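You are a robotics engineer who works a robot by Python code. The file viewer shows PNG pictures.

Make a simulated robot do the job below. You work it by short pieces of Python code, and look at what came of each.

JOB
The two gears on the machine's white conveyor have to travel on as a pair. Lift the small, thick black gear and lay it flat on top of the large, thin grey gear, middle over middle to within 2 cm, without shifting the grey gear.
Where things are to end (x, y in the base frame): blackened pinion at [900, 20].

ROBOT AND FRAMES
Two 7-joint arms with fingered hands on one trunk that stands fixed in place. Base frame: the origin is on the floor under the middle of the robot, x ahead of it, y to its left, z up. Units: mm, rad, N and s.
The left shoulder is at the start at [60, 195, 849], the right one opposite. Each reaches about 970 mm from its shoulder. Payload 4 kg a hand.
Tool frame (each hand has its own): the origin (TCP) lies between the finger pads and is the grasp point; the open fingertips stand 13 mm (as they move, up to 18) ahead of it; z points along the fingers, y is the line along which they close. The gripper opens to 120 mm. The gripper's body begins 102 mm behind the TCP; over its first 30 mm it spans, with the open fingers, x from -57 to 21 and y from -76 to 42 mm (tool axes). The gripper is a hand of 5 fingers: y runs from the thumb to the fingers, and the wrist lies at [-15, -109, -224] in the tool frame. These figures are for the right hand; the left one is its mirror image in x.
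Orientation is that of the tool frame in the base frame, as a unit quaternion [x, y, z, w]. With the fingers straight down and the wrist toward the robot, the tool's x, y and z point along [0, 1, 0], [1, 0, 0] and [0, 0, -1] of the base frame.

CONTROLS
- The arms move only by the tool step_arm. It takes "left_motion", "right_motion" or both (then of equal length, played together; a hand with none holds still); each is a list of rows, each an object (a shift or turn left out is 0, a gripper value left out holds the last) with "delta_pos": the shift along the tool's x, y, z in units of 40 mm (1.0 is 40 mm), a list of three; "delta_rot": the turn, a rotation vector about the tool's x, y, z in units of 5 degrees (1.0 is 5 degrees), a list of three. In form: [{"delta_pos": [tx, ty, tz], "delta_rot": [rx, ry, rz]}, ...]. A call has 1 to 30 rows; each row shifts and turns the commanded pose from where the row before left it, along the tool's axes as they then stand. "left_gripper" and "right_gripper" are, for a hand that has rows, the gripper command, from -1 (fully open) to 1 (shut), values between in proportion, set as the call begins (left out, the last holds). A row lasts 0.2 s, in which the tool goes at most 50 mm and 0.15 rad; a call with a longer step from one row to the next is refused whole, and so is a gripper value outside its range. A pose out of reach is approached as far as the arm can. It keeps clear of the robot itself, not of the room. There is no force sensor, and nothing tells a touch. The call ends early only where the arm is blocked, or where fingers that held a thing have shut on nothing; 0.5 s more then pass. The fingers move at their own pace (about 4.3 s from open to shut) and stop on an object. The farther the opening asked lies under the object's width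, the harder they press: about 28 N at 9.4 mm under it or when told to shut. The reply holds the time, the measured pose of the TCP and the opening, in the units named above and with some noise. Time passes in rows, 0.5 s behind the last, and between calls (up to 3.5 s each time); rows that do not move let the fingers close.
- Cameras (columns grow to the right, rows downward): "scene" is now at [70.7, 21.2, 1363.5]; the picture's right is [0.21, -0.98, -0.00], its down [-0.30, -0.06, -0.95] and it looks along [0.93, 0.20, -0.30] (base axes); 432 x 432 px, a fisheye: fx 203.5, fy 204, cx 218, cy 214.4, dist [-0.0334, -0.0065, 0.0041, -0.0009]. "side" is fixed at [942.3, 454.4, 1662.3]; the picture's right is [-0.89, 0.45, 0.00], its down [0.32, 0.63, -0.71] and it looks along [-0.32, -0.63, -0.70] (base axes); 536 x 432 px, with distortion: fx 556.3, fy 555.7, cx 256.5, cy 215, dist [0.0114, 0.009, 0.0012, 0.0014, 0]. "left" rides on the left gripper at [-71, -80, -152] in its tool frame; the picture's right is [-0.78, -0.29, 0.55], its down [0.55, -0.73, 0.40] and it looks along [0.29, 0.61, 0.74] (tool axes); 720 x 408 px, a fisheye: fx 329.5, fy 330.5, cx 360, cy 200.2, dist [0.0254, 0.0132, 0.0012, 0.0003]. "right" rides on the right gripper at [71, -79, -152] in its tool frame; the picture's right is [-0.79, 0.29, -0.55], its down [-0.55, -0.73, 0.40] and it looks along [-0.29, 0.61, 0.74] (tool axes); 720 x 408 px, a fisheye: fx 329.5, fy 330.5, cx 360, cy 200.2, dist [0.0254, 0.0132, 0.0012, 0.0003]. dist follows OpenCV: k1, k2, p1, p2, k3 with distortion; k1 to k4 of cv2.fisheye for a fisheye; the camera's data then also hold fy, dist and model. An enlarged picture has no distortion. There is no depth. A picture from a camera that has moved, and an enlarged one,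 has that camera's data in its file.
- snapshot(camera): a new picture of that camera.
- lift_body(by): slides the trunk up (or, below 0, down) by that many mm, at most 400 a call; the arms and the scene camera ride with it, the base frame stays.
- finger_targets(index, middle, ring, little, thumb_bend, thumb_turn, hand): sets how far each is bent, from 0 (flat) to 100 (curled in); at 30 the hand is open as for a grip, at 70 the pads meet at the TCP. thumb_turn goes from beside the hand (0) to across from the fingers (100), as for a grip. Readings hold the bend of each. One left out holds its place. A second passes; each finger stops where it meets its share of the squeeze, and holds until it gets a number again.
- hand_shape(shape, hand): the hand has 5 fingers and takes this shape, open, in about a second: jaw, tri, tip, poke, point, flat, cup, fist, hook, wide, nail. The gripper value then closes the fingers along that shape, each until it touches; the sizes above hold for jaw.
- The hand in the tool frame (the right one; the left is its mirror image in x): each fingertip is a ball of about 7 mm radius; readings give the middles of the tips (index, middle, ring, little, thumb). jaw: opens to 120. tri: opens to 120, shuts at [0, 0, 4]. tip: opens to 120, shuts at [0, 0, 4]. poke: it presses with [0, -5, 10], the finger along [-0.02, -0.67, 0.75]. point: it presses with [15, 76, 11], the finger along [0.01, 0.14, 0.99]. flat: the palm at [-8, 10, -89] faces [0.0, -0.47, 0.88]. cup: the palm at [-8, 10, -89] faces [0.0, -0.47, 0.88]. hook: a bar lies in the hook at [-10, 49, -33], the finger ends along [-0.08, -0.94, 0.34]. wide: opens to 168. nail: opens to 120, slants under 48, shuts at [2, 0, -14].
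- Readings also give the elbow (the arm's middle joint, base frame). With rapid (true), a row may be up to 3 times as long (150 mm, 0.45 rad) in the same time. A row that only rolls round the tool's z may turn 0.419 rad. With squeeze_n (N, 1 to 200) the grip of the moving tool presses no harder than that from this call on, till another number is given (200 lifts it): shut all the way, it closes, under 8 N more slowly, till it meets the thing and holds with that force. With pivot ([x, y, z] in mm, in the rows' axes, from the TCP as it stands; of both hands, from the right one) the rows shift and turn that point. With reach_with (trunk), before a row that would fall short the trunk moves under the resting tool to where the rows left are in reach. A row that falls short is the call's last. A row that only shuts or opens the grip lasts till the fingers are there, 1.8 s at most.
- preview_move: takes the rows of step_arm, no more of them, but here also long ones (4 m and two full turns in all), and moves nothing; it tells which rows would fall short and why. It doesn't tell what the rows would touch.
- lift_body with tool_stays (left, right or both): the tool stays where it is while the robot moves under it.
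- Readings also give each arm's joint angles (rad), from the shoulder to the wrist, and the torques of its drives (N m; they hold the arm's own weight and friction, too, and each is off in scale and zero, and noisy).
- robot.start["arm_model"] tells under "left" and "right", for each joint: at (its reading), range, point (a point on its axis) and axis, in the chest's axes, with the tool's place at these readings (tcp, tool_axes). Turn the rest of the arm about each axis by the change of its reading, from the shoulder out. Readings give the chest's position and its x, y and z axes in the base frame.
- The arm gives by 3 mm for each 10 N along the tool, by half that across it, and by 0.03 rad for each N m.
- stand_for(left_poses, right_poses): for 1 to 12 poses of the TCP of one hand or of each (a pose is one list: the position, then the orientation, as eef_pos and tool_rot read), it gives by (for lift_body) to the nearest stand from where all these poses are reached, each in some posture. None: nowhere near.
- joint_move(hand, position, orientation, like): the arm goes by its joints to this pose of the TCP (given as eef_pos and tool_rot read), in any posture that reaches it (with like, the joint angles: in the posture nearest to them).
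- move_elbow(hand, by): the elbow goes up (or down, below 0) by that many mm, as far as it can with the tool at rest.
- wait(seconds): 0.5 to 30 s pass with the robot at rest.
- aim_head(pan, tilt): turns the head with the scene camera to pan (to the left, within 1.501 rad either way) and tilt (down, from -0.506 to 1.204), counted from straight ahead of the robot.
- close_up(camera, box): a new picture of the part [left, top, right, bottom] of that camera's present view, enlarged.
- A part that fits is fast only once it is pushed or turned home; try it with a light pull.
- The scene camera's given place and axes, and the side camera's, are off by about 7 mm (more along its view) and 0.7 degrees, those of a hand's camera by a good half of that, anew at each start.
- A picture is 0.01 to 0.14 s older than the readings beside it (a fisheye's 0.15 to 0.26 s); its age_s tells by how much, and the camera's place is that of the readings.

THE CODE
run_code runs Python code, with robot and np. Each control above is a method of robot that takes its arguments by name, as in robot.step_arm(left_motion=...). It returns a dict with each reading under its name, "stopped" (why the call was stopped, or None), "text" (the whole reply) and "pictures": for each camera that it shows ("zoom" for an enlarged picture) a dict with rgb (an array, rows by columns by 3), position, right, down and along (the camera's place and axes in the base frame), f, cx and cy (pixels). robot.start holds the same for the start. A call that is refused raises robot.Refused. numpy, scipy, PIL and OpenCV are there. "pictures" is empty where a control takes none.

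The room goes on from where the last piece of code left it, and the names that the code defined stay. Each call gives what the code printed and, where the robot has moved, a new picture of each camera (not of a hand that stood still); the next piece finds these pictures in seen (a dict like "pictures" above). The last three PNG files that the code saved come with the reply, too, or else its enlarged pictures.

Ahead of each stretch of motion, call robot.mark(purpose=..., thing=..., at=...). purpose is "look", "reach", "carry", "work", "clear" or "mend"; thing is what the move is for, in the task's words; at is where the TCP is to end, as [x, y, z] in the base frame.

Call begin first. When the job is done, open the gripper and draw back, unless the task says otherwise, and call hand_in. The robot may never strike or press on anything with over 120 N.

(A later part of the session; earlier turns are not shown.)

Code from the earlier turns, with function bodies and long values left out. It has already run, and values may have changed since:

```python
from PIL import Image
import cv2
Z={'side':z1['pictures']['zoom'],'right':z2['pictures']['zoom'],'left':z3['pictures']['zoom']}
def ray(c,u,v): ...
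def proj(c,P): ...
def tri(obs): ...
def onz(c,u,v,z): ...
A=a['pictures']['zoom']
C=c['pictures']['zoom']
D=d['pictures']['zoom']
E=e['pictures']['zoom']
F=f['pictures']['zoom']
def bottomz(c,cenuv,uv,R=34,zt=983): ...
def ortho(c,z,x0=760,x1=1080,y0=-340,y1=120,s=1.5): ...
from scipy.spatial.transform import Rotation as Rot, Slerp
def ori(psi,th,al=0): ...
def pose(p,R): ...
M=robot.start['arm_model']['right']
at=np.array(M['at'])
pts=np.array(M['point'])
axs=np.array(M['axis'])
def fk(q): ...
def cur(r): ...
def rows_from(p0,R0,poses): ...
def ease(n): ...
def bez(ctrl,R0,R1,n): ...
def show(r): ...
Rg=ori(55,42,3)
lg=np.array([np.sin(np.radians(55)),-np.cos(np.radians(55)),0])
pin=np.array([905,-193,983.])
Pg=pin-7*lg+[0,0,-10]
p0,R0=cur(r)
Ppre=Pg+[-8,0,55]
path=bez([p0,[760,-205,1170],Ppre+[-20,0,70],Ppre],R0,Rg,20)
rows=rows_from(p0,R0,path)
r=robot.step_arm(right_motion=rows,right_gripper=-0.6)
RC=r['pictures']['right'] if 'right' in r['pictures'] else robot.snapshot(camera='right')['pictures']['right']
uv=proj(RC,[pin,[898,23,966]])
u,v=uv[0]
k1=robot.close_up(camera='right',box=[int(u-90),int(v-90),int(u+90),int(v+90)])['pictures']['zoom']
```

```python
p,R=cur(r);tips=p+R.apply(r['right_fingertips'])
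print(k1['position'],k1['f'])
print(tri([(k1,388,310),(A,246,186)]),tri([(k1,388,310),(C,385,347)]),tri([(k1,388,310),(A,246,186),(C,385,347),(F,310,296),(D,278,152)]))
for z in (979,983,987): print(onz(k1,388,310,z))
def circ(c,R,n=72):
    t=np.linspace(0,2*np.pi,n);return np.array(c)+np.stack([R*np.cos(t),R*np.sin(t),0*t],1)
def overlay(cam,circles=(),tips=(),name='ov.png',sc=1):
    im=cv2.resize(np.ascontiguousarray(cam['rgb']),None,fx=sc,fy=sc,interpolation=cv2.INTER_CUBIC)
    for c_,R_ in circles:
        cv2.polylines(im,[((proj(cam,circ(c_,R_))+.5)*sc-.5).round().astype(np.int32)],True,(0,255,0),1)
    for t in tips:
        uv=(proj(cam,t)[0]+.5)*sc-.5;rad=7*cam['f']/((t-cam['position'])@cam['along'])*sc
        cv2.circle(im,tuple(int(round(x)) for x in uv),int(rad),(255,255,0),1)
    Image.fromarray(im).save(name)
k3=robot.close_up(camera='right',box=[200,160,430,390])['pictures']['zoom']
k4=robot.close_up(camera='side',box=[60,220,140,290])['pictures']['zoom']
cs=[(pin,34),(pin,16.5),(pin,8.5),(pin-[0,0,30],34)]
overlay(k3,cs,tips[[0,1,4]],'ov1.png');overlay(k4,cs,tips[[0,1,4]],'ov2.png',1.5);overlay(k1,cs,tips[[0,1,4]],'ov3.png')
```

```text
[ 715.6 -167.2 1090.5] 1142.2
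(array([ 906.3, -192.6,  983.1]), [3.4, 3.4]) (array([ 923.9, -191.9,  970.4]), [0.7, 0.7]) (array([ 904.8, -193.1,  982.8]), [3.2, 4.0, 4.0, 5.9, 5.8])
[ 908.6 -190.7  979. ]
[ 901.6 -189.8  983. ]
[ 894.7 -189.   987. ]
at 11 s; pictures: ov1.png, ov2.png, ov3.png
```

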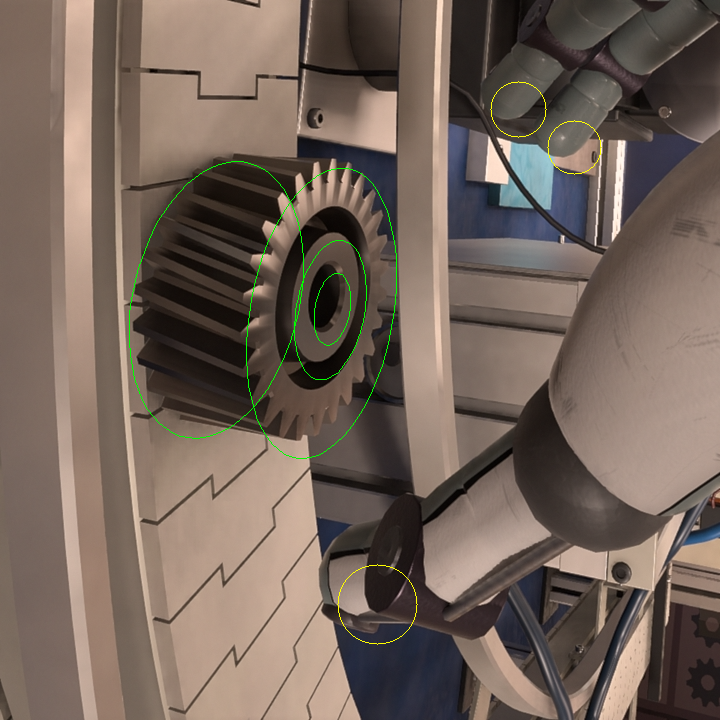

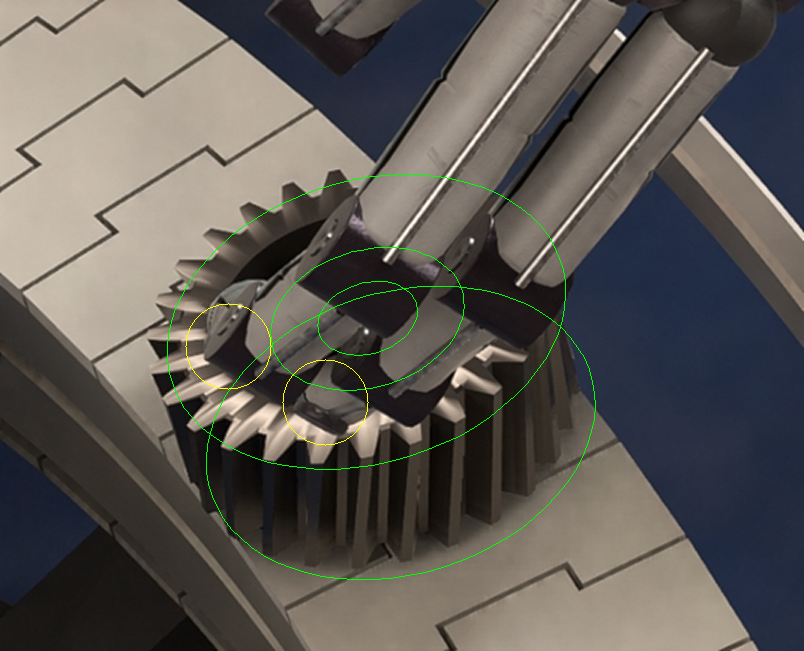

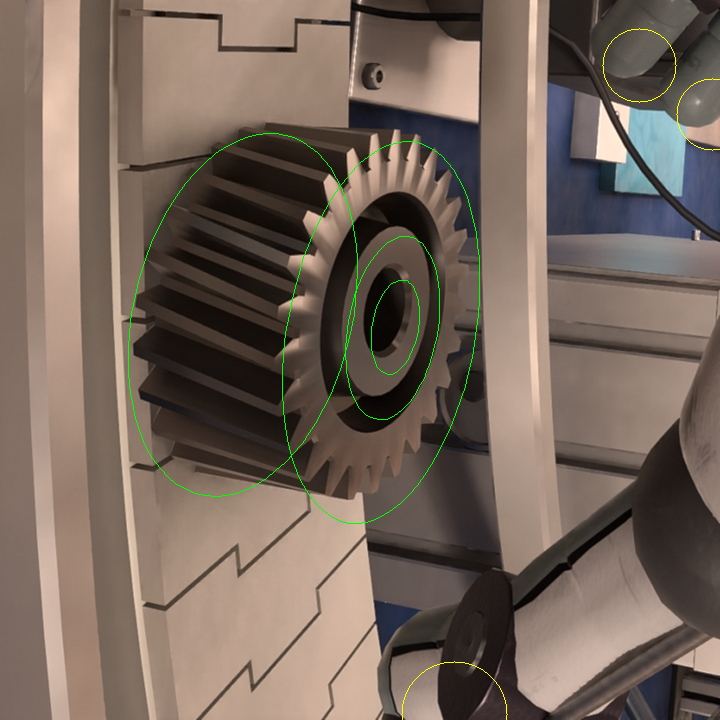

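```python
pin=np.array([907,-193,982.]);Pg=pin-4*lg+[0,0,-11]
p0,R0=cur(r)
rows=rows_from(p0,R0,bez([p0,Pg+[0,0,32],Pg],R0,Rg,7))
print(robot.preview_move(right_motion=rows)['text'])
robot.mark(purpose='reach',thing='small black gear',at=Pg.tolist())
r=robot.step_arm(right_motion=rows);show(r);print(Pg)
def zoom_at(camera,P,half,full=None):
    cam=full or robot.snapshot(camera=camera)['pictures'][camera]
    u,v=proj(cam,P)[0];H,W=cam['rgb'].shape[:2]
    box=[int(max(0,u-half)),int(max(0,v-half)),int(min(W,u+half)),int(min(H,v+half))]
    return robot.close_up(camera=camera,box=box)['pictures']['zoom']
p,R=cur(r);tips=p+R.apply(r['right_fingertips'])
k5=zoom_at('right',pin-[0,15,15],130);k6=zoom_at('side',pin,50);k7=zoom_at('left',pin,35)
cs=[(pin,34),(pin-[0,0,30],34)]
overlay(k5,cs,tips[[0,1,4]],'ov1.png');overlay(k6,cs,tips[[0,1,4]],'ov2.png',1.5);overlay(k7,cs,tips[[0,1,4]],'ov3.png')
```

```text
every row is in reach
right fingertips at the last pose, as now bent (base frame): [[933.0, -144.0, 964.0], [944.0, -152.0, 976.0], [875.0, -187.0, 1035.0], [878.0, -191.0, 1049.0], [874.0, -238.0, 965.0]]
stopped None
time 13.3
right_eef_pos [903.5, -190.1, 970.0]
right_tool_rot [0.289, 0.887, -0.085, 0.35]
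right_grip_width 96.2
right_bend [38.0, 38.0, 95.0, 96.0, 38.0, 98.0]
right_fingertips [[8.9, 54.8, 5.2], [-9.1, 55.5, 5.5], [-23.6, -9.6, -65.5], [-36.7, -10.9, -72.5], [0.2, -55.6, 4.3]]
right_joint angles [-0.147, 1.066, -0.258, 1.206, -1.15, -0.138, -0.031]
right_joint torques [-9.2, -24.39, 0.44, -9.37, -0.16, -0.66, 0.04]
right_elbow [385.0, -204.8, 1297.6]
chest position [3.0, -0.1, 1149.5]
tips [[ 932.6 -143.   963. ]
 [ 943.8 -150.7  974.9]
 [ 874.4 -185.5 1033.8]
 [ 877.4 -190.1 1047.7]
 [ 874.  -237.   963.8]]
[ 903.7 -190.7  971. ]
at 13 s; pictures: scene, right, side, ov1.png, ov2.png, ov3.png
```

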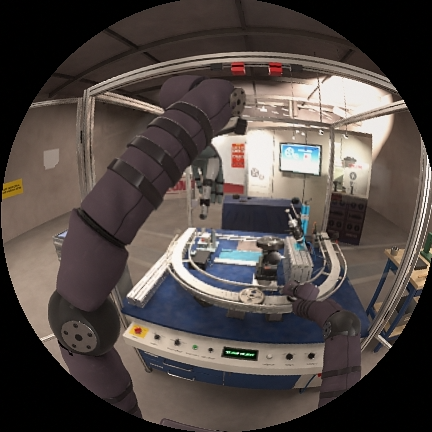

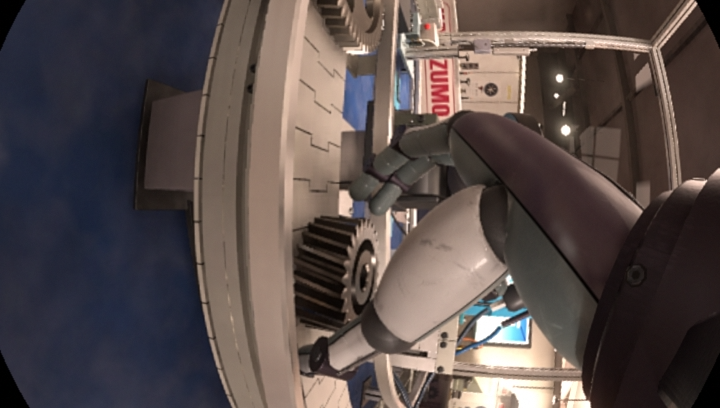

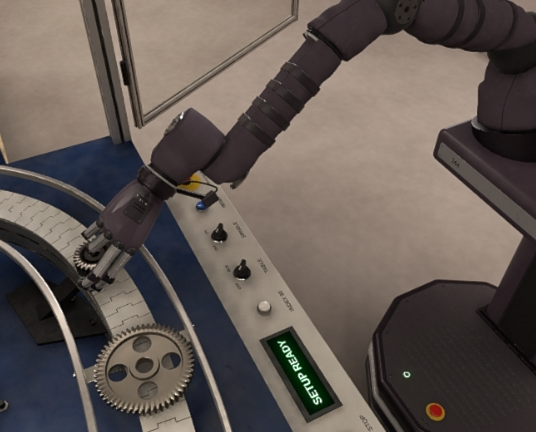

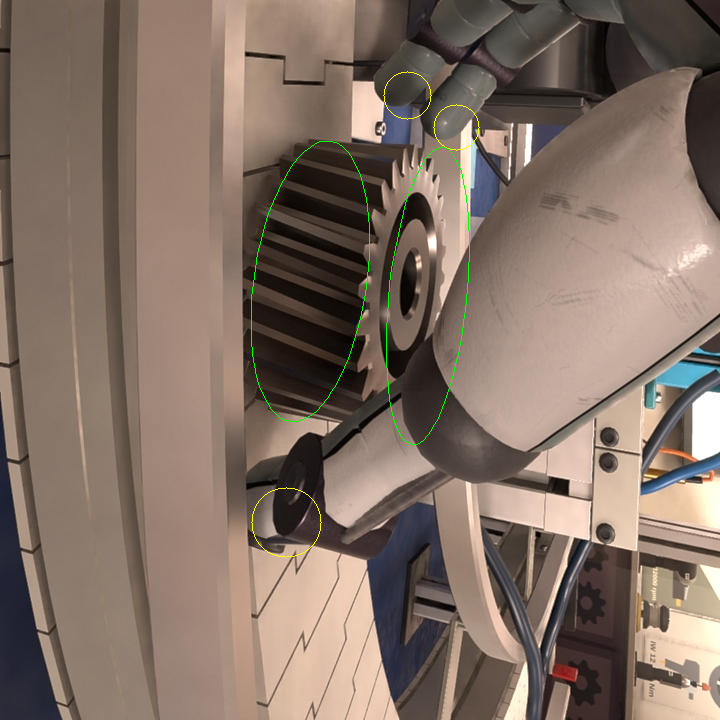

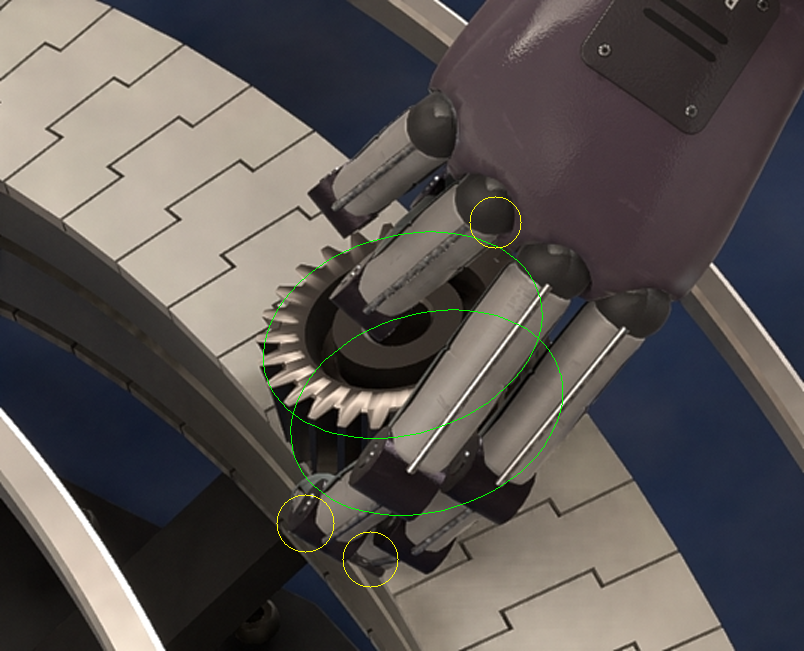

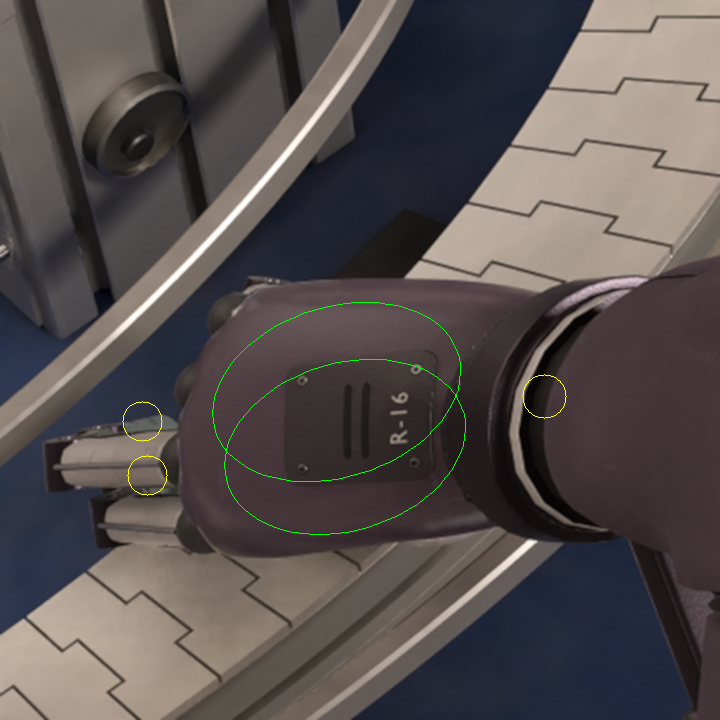

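```python
from scipy.optimize import least_squares
L2=zoom_at('left',[898,23,966],40);SC2=zoom_at('scene',[898,23,966],25);SD2=zoom_at('side',[898,23,966],60)
obs=[('side',A,'pin',246,186),('right',C,'pin',385,347),('left',F,'pin',310,296),('scene',D,'pin',278,152),('right',k1,'pin',388,310),('right',k5,'pin',411,284),
('side',Z['side'],'g',297,310),('right',Z['right'],'g',228,289),('left',Z['left'],'g',163,519),('scene',E,'g',224,185),
('right',Z['right'],'b',193,435),('left',Z['left'],'b',301,580),('scene',E,'b',293,296),('side',Z['side'],'b',402,232),
('right',k5,tips[0],399,84),('right',k5,tips[1],447,117),('side',k6,tips[1],312/1.5,508/1.5),('side',k6,tips[0],374/1.5,547/1.5)]
def adj(c,x):
    Rc=np.stack([c['right'],c['down'],c['along']],1);R2=Rc@Rot.from_rotvec(x[3:]).as_matrix()
    return {**c,'position':c['position']+Rc@x[:3],'right':R2[:,0],'down':R2[:,1],'along':R2[:,2]}
cn=['side','scene','left','right']
def BA(obs,init):
    names=list(init)
    def res(x):
        o=[]
        for i,n in enumerate(cn):
            s=1 if i<2 else .6
            o+=list(x[6*i:6*i+3]/(np.array([4,4,6])*s))+list(x[6*i+3:6*i+6]/(np.radians(.5)*s))
        for n,c_,P,u,v in obs:
            i=cn.index(n);cc=adj(c_,x[6*i:6*i+6]);sg=0.8
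            if isinstance(P,str): j=names.index(P);P=x[24+3*j:27+3*j]
            else: sg=1.5
            dist=(P-cc['position'])@cc['along']
            if n!='side': sg=np.hypot(sg,dist*0.002)
            o+=list((proj(cc,P)[0]-[u,v])*dist/cc['f']/sg)
        return np.array(o)
    s=least_squares(res,np.r_[np.zeros(24),np.concatenate([init[n] for n in names])],x_scale=np.r_[np.tile([1,1,1,.002,.002,.002],4),np.ones(3*len(names))])
    sd=np.sqrt(np.diag(np.linalg.inv(s.jac.T@s.jac)))
    for j,n in enumerate(names): print(n,s.x[24+3*j:27+3*j],sd[24+3*j:27+3*j])
    print(s.fun[24:])
    return {n:s.x[6*i:6*i+6] for i,n in enumerate(cn)},{n:s.x[24+3*j:27+3*j] for j,n in enumerate(names)}
off,PT=BA(obs,{'pin':pin,'g':[898,23,966],'b':[808,-12,951]})
print({k:(v[:3],np.degrees(v[3:])) for k,v in off.items()})
```

```text
pin [ 909.8 -195.6  979.3] [1.2 1.1 1.1]
g [900.9  24.2 962.5] [1.5 1.2 1.8]
b [811.8 -12.3 947.8] [1.5 1.2 1.9]
[ 0.   0.5  0.2  0.2  0.  -0.4 -0.5  0.3 -1.3  0.9  1.5 -0.6  0.5  0.4
  0.5  0.1 -0.3 -0.3  0.5 -0.1 -0.5  0.1 -0.   0.4 -0.  -0.1 -0.4 -0.3
  0.  -0.1 -0.1 -0.2 -0.3 -0.3  0.1 -0.7]
{'side': (array([0.1, 0.9, 1.2]), array([-0.1, -0.1, -0.2])), 'scene': (array([-0.2,  0.5,  2.4]), array([-0.1, -0.1,  0.2])), 'left': (array([-1.2, -1.3, -1.9]), array([ 0.3, -0.1, -0.2])), 'right': (array([ 1.9,  1.9, -3.6]), array([-0.4,  0.1, -0. ]))}
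at 13 s; pictures: 053_zoom.png, 055_zoom.png, 057_zoom.png
```

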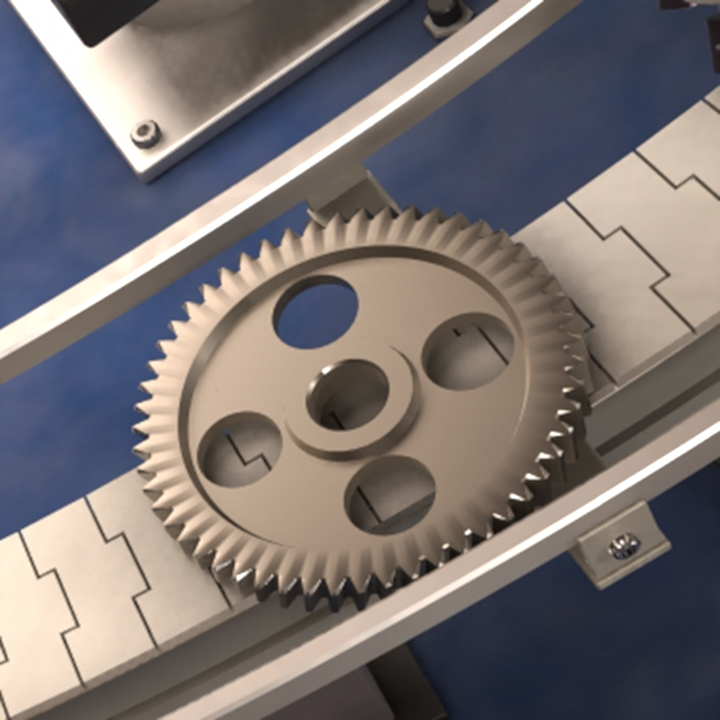

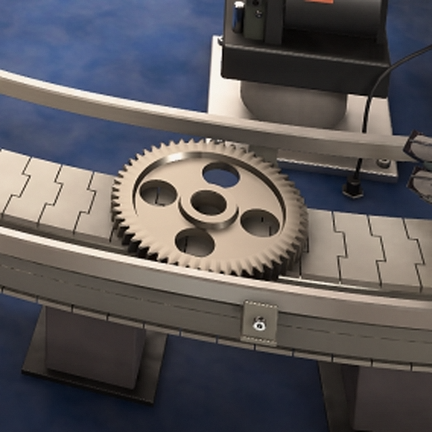

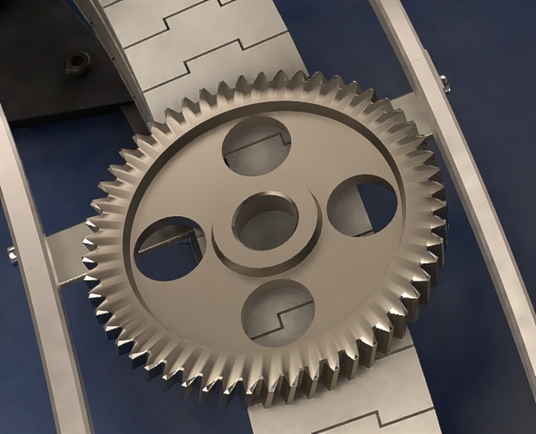

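```python
obs+=[('left',L2,'g',347,395),('scene',SC2,'g',208,202),('side',SD2,'g',265,221),('left',L2,'b',624,545),('scene',SC2,'b',259,324)]
off,PT=BA(obs,{'pin':pin,'g':[898,23,966],'b':[808,-12,951]})
pin=PT['pin'];Pg=pin-4*lg+[0,0,-11.5]
p0,R0=cur(r)
rows=rows_from(p0,R0,[((p0+Pg)/2,R0),(Pg,R0)])+[{}]*6
robot.mark(purpose='reach',thing='small black gear',at=Pg.tolist())
r=robot.step_arm(right_motion=rows,right_gripper=1);show(r);print(Pg)
r_grasp=r
k8=zoom_at('right',pin-[0,15,15],130);k9=zoom_at('side',pin,50)
```

```text
pin [ 909.7 -195.6  979.2] [1.2 1.  1.1]
g [901.   24.2 962.3] [1.4 1.1 1.7]
b [811.9 -12.4 947.7] [1.4 1.2 1.8]
[ 0.1  0.5  0.1  0.2 -0.2 -0.7 -0.5  0.5 -1.4  0.9  1.4 -0.6  0.5  0.4
  0.5  0.1 -0.  -0.6  0.2 -0.  -0.4  0.1  0.1 -0.1 -0.2  0.1 -0.6 -0.3
  0.1 -0.1 -0.  -0.2 -0.3 -0.4  0.1 -0.7 -0.4  0.1  0.6 -0.1  0.2  0.1
  0.   1.2 -0.1 -0.3]
stopped None
time 15.4
right_eef_pos [906.5, -192.4, 969.1]
right_tool_rot [0.289, 0.887, -0.086, 0.349]
right_grip_width 61.1
right_bend [50.0, 49.0, 99.0, 100.0, 50.0, 100.0]
right_fingertips [[9.1, 37.3, 5.0], [-7.9, 39.1, 3.5], [-24.2, -9.1, -73.4], [-37.5, -9.6, -78.9], [0.4, -38.9, 3.4]]
right_joint angles [-0.126, 1.075, -0.234, 1.189, -1.187, -0.126, -0.017]
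right_joint torques [-9.25, -25.48, 0.88, -9.29, -0.23, -0.65, 0.08]
right_elbow [384.4, -211.7, 1289.4]
chest position [2.9, -0.2, 1149.5]
tips [[ 925.4 -159.5  961.1]
 [ 935.6 -165.2  973.7]
 [ 873.7 -184.8 1039.3]
 [ 878.1 -189.3 1052.2]
 [ 885.9 -225.2  964.4]]
[ 906.5 -193.3  967.7]
at 15 s; pictures: scene, right, side, 060_zoom.png, 062_zoom.png
```

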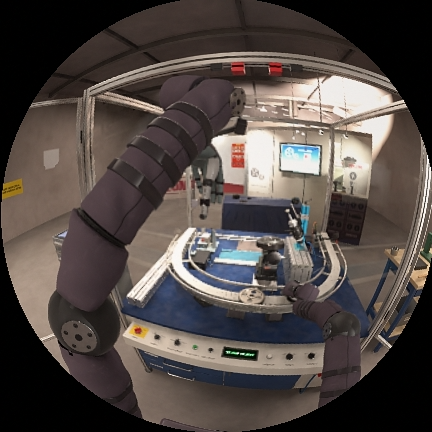

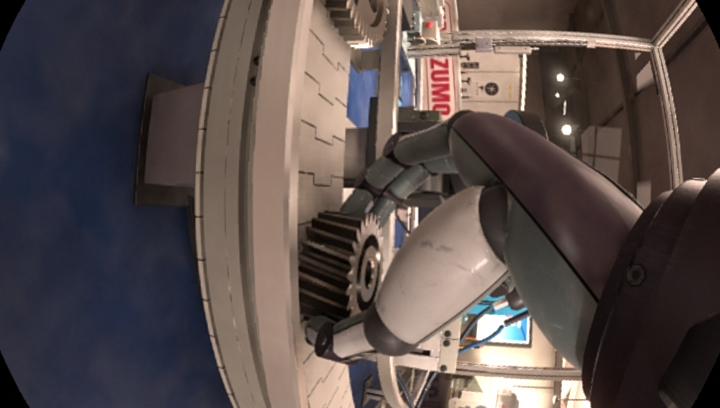

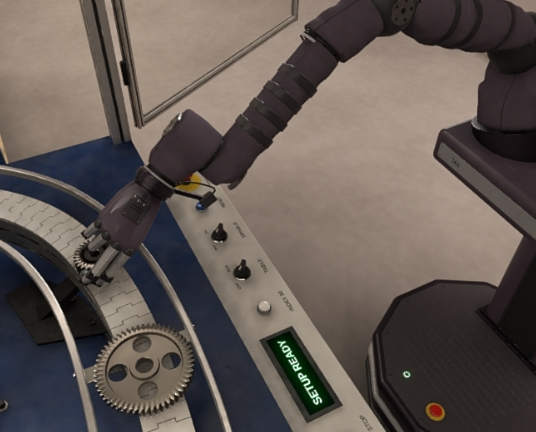

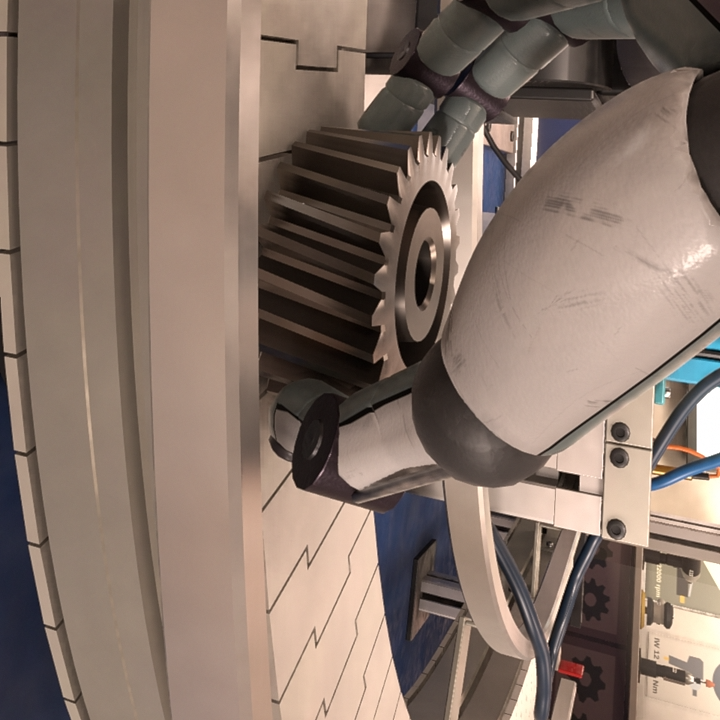

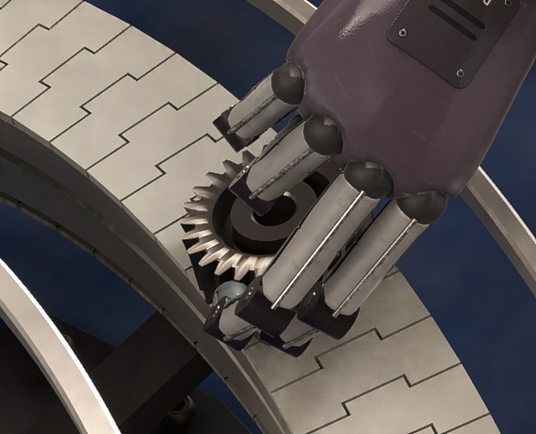

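```python
p0,R0=cur(r)
Pl=p0+[-4,35,55]
rows=rows_from(p0,R0,bez([p0,p0+[0,0,48],Pl],R0,Rot.from_euler('z',2,degrees=True)*R0,8))
robot.mark(purpose='carry',thing='small black gear',at=Pl.tolist())
r=robot.step_arm(right_motion=rows);show(r);print(Pl)
def inhand(r,Pt): 
    p,R=cur(r);return p+R.apply(Pt)
pg,Rgm=cur(r_grasp);pin_t=Rgm.inv().apply(pin-pg)
k10=zoom_at('right',inhand(r,Rgm.inv().apply(pin-[0,15,15]-pg)),130);k11=zoom_at('side',inhand(r,pin_t),50)
print(k8['cx'],k8['cy'],k8['f'],k10['cx'],k10['cy'],k10['f'])
```

```text
stopped None
time 17.5
right_eef_pos [901.5, -160.1, 1022.9]
right_tool_rot [0.277, 0.892, -0.078, 0.348]
right_grip_width 59.5
right_bend [50.0, 49.0, 100.0, 100.0, 50.0, 99.0]
right_fingertips [[9.1, 37.3, 5.0], [-9.3, 39.5, 5.6], [-24.3, -5.8, -77.7], [-37.9, -5.9, -83.8], [1.3, -39.6, 3.6]]
right_joint angles [0.068, 0.988, 0.243, 1.218, -1.438, 0.145, -0.066]
right_joint torques [-11.06, -29.8, 5.96, -10.81, -1.37, -1.42, -0.06]
right_elbow [374.1, -261.6, 1294.2]
chest position [2.8, -0.1, 1148.5]
tips [[ 919.4 -126.6 1015.1]
 [ 932.  -133.1 1027. ]
 [ 868.1 -149.8 1096.7]
 [ 872.7 -153.9 1110.2]
 [ 881.1 -193.8 1017.2]]
[ 902.5 -157.4 1024.1]
403.1 101.9 755.9 412.2 99.9 755.2
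at 17 s; pictures: scene, right, side, 066_zoom.png, 068_zoom.png
```

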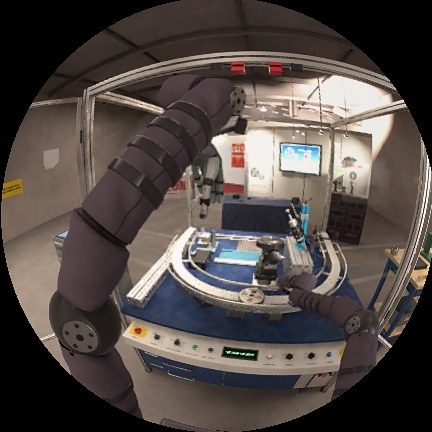

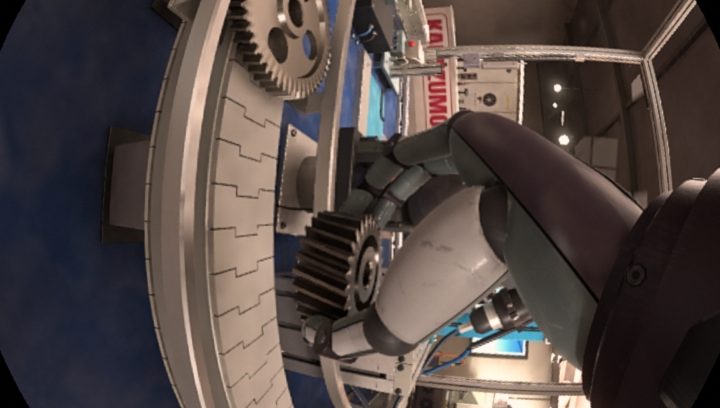

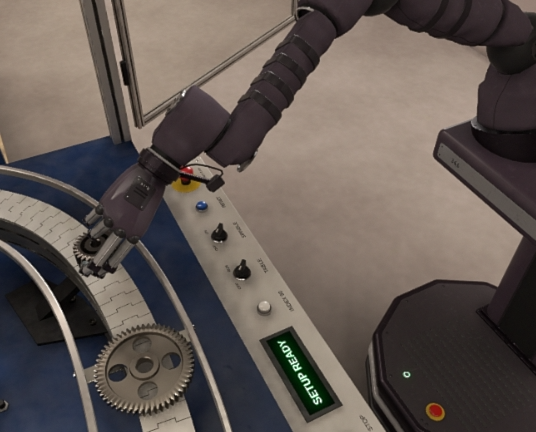

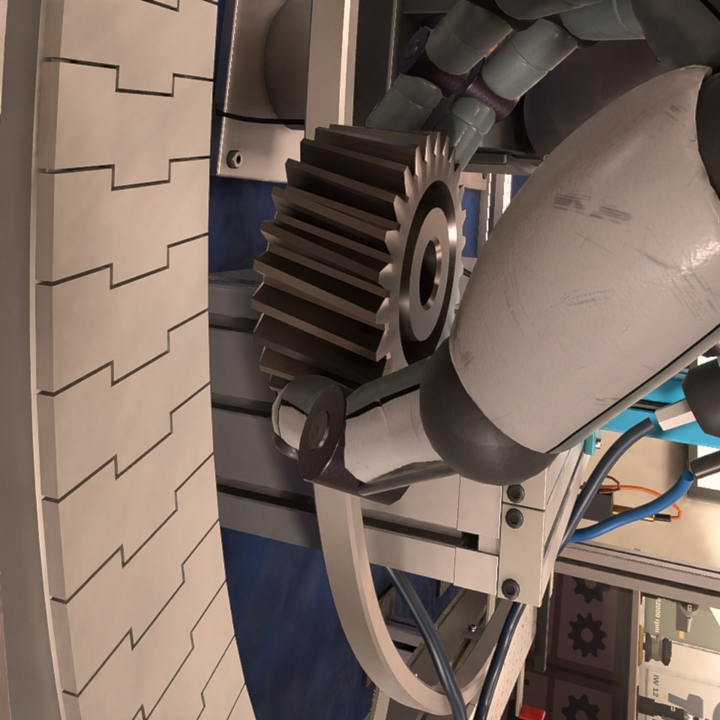

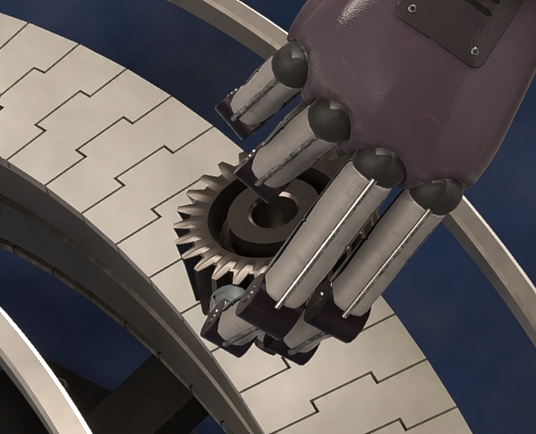

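```python
kr=adj(k10,off['right']);ks=adj(k11,off['side'])
Pin_now,e_=tri([(kr,431,272),(ks,269,211)]);print(Pin_now,e_,inhand(r,pin_t))
p0,R0=cur(r);pin_t=R0.inv().apply(Pin_now-p0)
overlay(kr,[(Pin_now,16.5),(Pin_now,23),(Pin_now-[0,0,2],34),(Pin_now-[0,0,30],34),(Pin_now-[0,0,34],34)],[],'ov1.png',1.3)
g=PT['g']
overlay(adj(E,off['scene']),[(g,19),(g,53),(g-[0,0,2],70),(g-[0,0,16],70)],[],'ov2.png',2)
overlay(adj(SD2,off['side']),[(g,20),(g,53),(g-[0,0,2],70),(g-[0,0,16],70)],[],'ov3.png',1.6)
Rpl=Rot.from_euler('z',10,degrees=True)*Rgm
Pplace=g+[0,0,32]-Rpl.apply(pin_t);print(Pplace)
Ph=Pplace+[0,0,16]
rows=rows_from(p0,R0,bez([p0,[p0[0],-40,1035],Ph+[0,0,28],Ph],R0,Rpl,11))
print(robot.preview_move(right_motion=rows+rows_from(Ph,Rpl,[(Pplace,Rpl)]))['text'])
```

```text
[ 907.3 -162.7 1033.1] [0.2, 0.2] [ 904.8 -163.2 1033. ]
[894.9  25.9 984.1]
every row is in reach
right fingertips at the last pose, as now bent (base frame): [[908.0, 62.0, 977.0], [921.0, 57.0, 989.0], [860.0, 32.0, 1058.0], [865.0, 29.0, 1072.0], [881.0, -11.0, 979.0]]
at 17 s; pictures: scene, side, ov1.png, ov2.png, ov3.png
```

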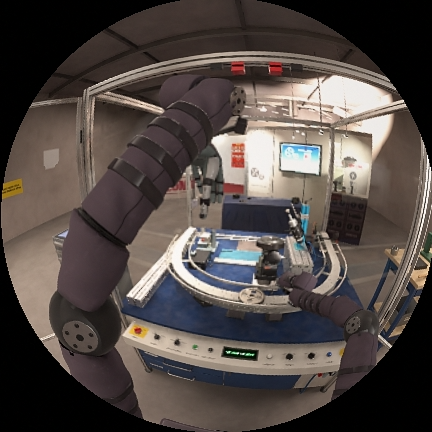

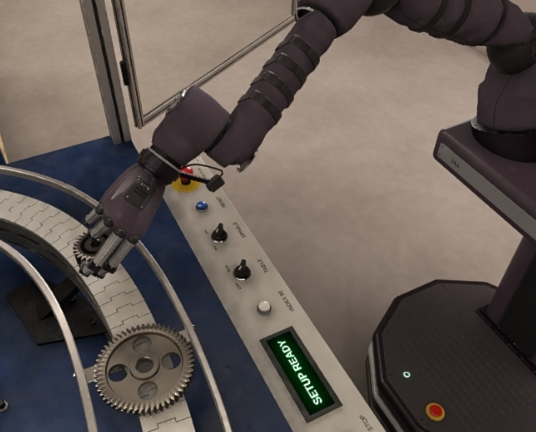

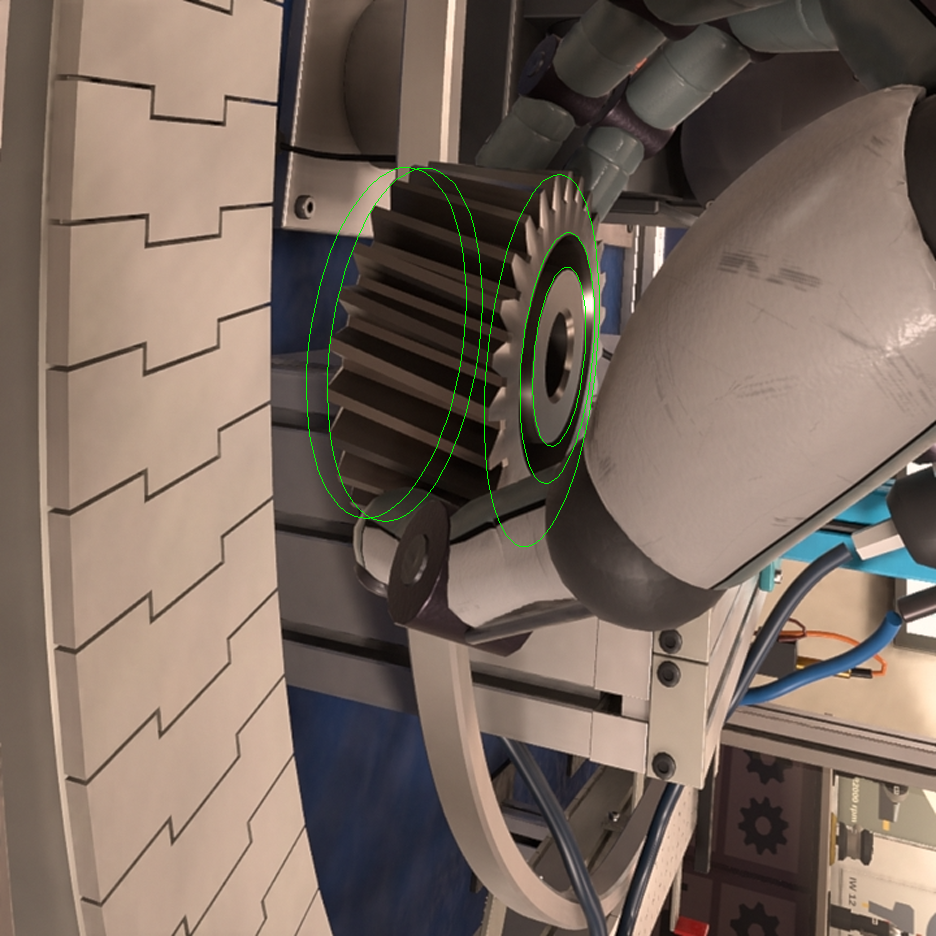

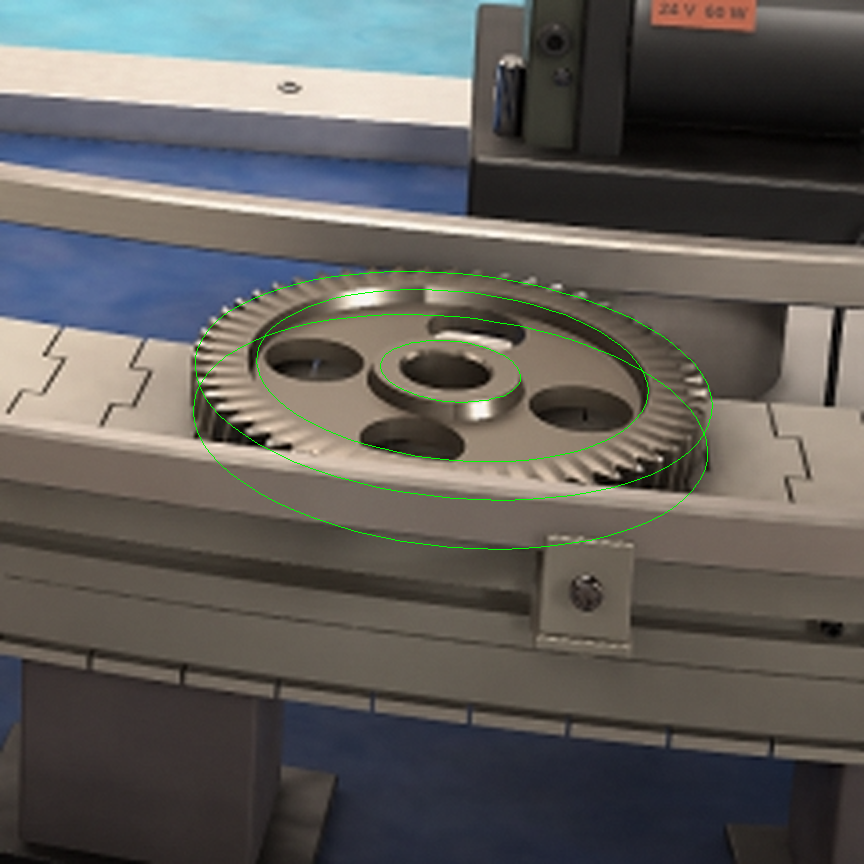

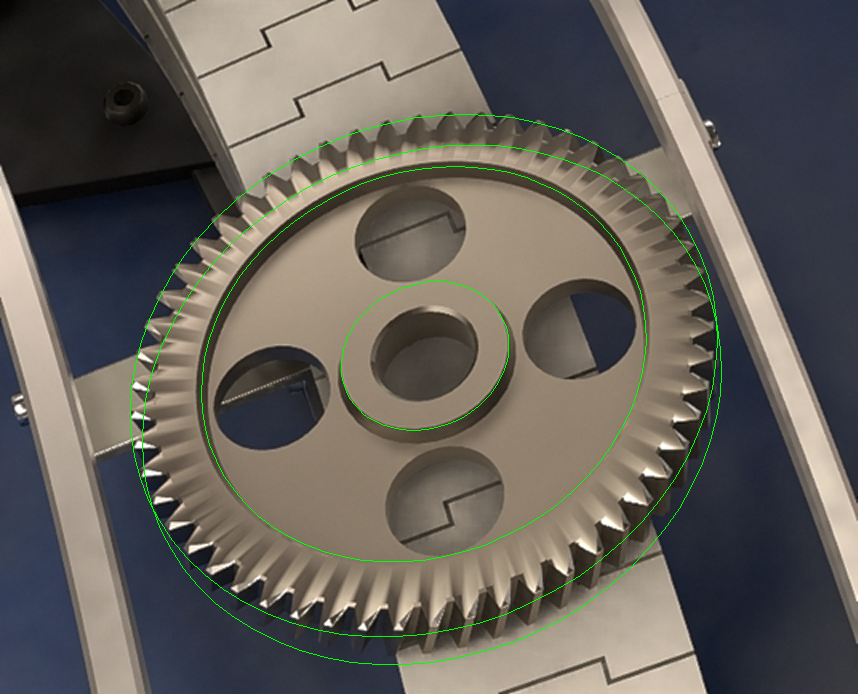

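```python
Pplace=g+[0,0,30]-Rpl.apply(pin_t);Ph=Pplace+[0,0,14]
rows=rows_from(p0,R0,bez([p0,[p0[0],-40,1032],Ph+[0,0,28],Ph],R0,Rpl,12))
robot.mark(purpose='carry',thing='small black gear',at=Ph.tolist())
r=robot.step_arm(right_motion=rows);show(r);print(Ph,np.degrees((cur(r)[1]*Rpl.inv()).as_rotvec()))
Pn_=inhand(r,pin_t);print(Pn_,g)
k12=zoom_at('right',Pn_-[0,10,25],150);k13=zoom_at('side',g+[0,0,15],65)
cs=[(Pn_,16.5),(Pn_-[0,0,30],34),(g,20),(g,53.5)]
overlay(adj(k12,off['right']),cs,[],'ov1.png',1.3);overlay(adj(k13,off['side']),cs,[],'ov2.png',1.6)
```

```text
stopped None
time 21.0
right_eef_pos [895.6, 28.0, 995.5]
right_tool_rot [0.208, 0.909, -0.055, 0.358]
right_grip_width 59.7
right_bend [50.0, 49.0, 100.0, 100.0, 50.0, 100.0]
right_fingertips [[9.1, 37.3, 5.0], [-9.3, 39.5, 5.6], [-24.3, -5.8, -77.7], [-37.9, -5.9, -83.8], [0.1, -38.9, 4.0]]
right_joint angles [-0.175, 1.175, 0.175, 1.089, -1.569, 0.152, 0.119]
right_joint torques [-10.67, -31.02, 5.05, -11.16, -1.21, -1.04, -0.07]
right_elbow [394.1, -167.7, 1267.2]
chest position [3.3, 0.1, 1147.6]
tips [[ 908.3   63.7  987.5]
 [ 921.7   59.3  999.6]
 [ 860.4   33.8 1068.9]
 [ 865.5   30.7 1082.6]
 [ 881.8   -8.3  990.6]]
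[894.9  25.9 996.1] [-0.1 -0.3  0.3]
[ 901.6   26.4 1005.8] [901.   24.2 962.3]
at 21 s; pictures: scene, right, side, ov1.png, ov2.png
```

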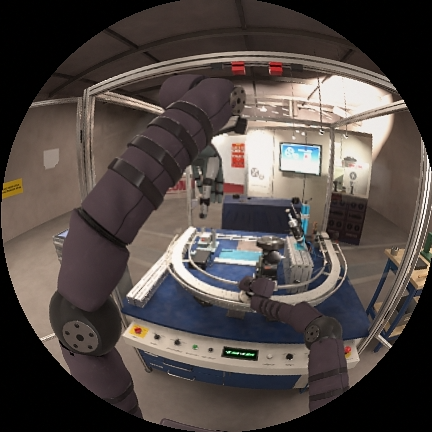

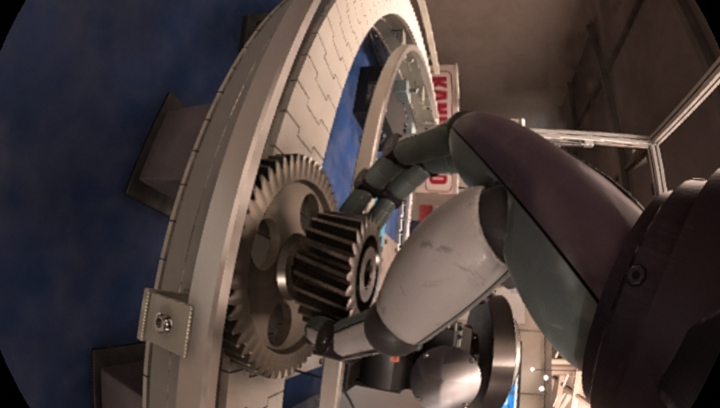

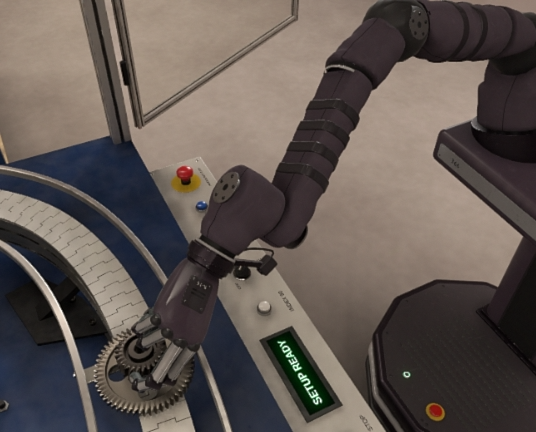

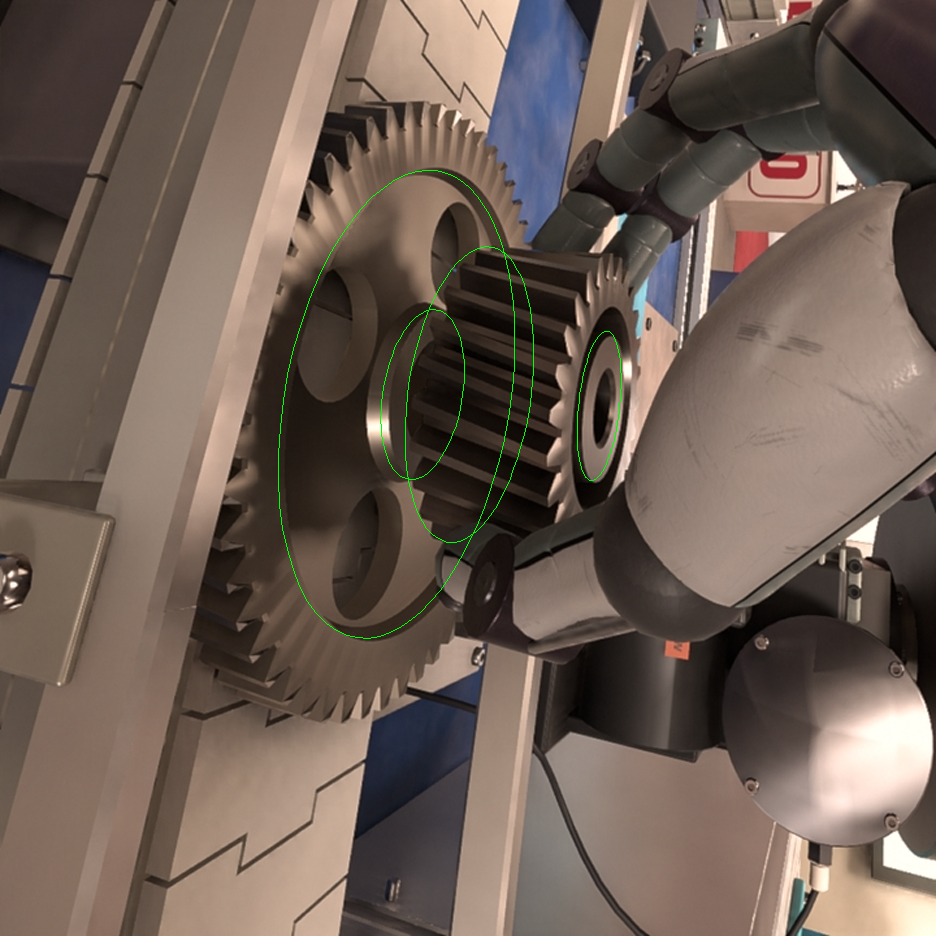

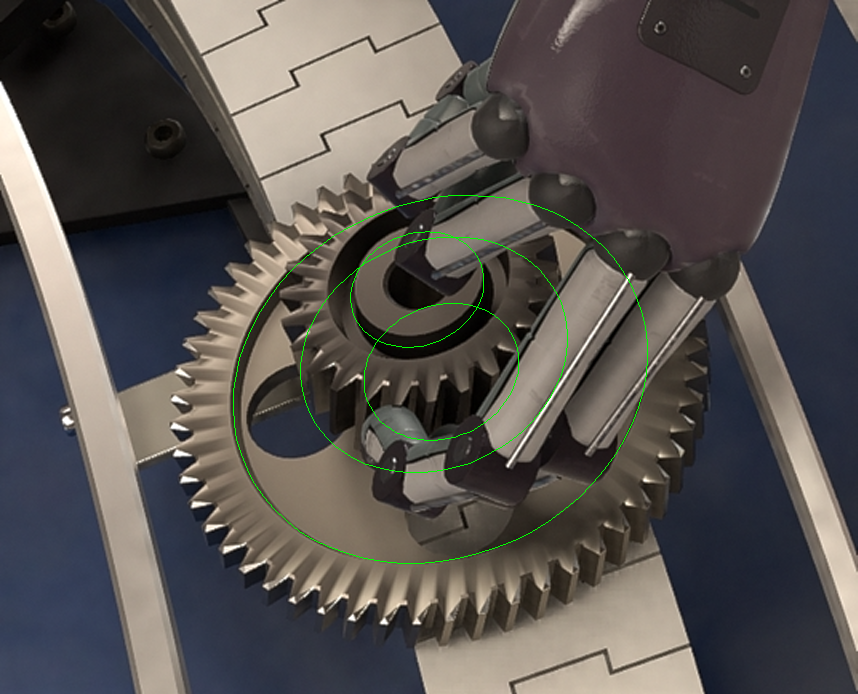

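```python
p0,R0=cur(r)
Pd=p0+[-0.3,-1.2,-15.3]
rows=rows_from(p0,R0,bez([p0,Pd+[0,0,8],Pd],R0,R0,5))
robot.mark(purpose='carry',thing='small black gear',at=Pd.tolist())
r=robot.step_arm(right_motion=rows);show(r);print(Pd)
Pn_=inhand(r,pin_t);print(Pn_,g)
k12=zoom_at('right',Pn_-[0,10,25],150);k13=zoom_at('side',g+[0,0,15],65)
cs=[(g+[0,0,30],16.5),(g,34),(g,20),(g,53.5)]
overlay(adj(k12,off['right']),cs,[],'ov1.png',1.3);overlay(adj(k13,off['side']),cs,[],'ov2.png',1.6)
```

```text
stopped None
time 22.4
right_eef_pos [893.7, 25.6, 983.7]
right_tool_rot [0.207, 0.909, -0.055, 0.357]
right_grip_width 59.7
right_bend [50.0, 49.0, 100.0, 100.0, 50.0, 100.0]
right_fingertips [[9.1, 37.3, 5.0], [-9.3, 39.5, 5.6], [-24.3, -5.8, -77.7], [-37.9, -5.9, -83.8], [0.1, -38.9, 4.0]]
right_joint angles [-0.168, 1.19, 0.143, 1.091, -1.696, 0.12, 0.255]
right_joint torques [-9.96, -28.09, 5.02, -10.53, -0.83, -0.71, -0.02]
right_elbow [395.4, -168.1, 1258.6]
chest position [3.0, 0.0, 1147.6]
tips [[ 906.3   61.3  975.7]
 [ 919.8   57.   987.7]
 [ 858.6   31.4 1057.2]
 [ 863.7   28.2 1070.8]
 [ 880.   -10.7  978.8]]
[895.3  26.8 980.2]
[899.8  24.  994. ] [901.   24.2 962.3]
at 22 s; pictures: scene, right, side, ov1.png, ov2.png
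```

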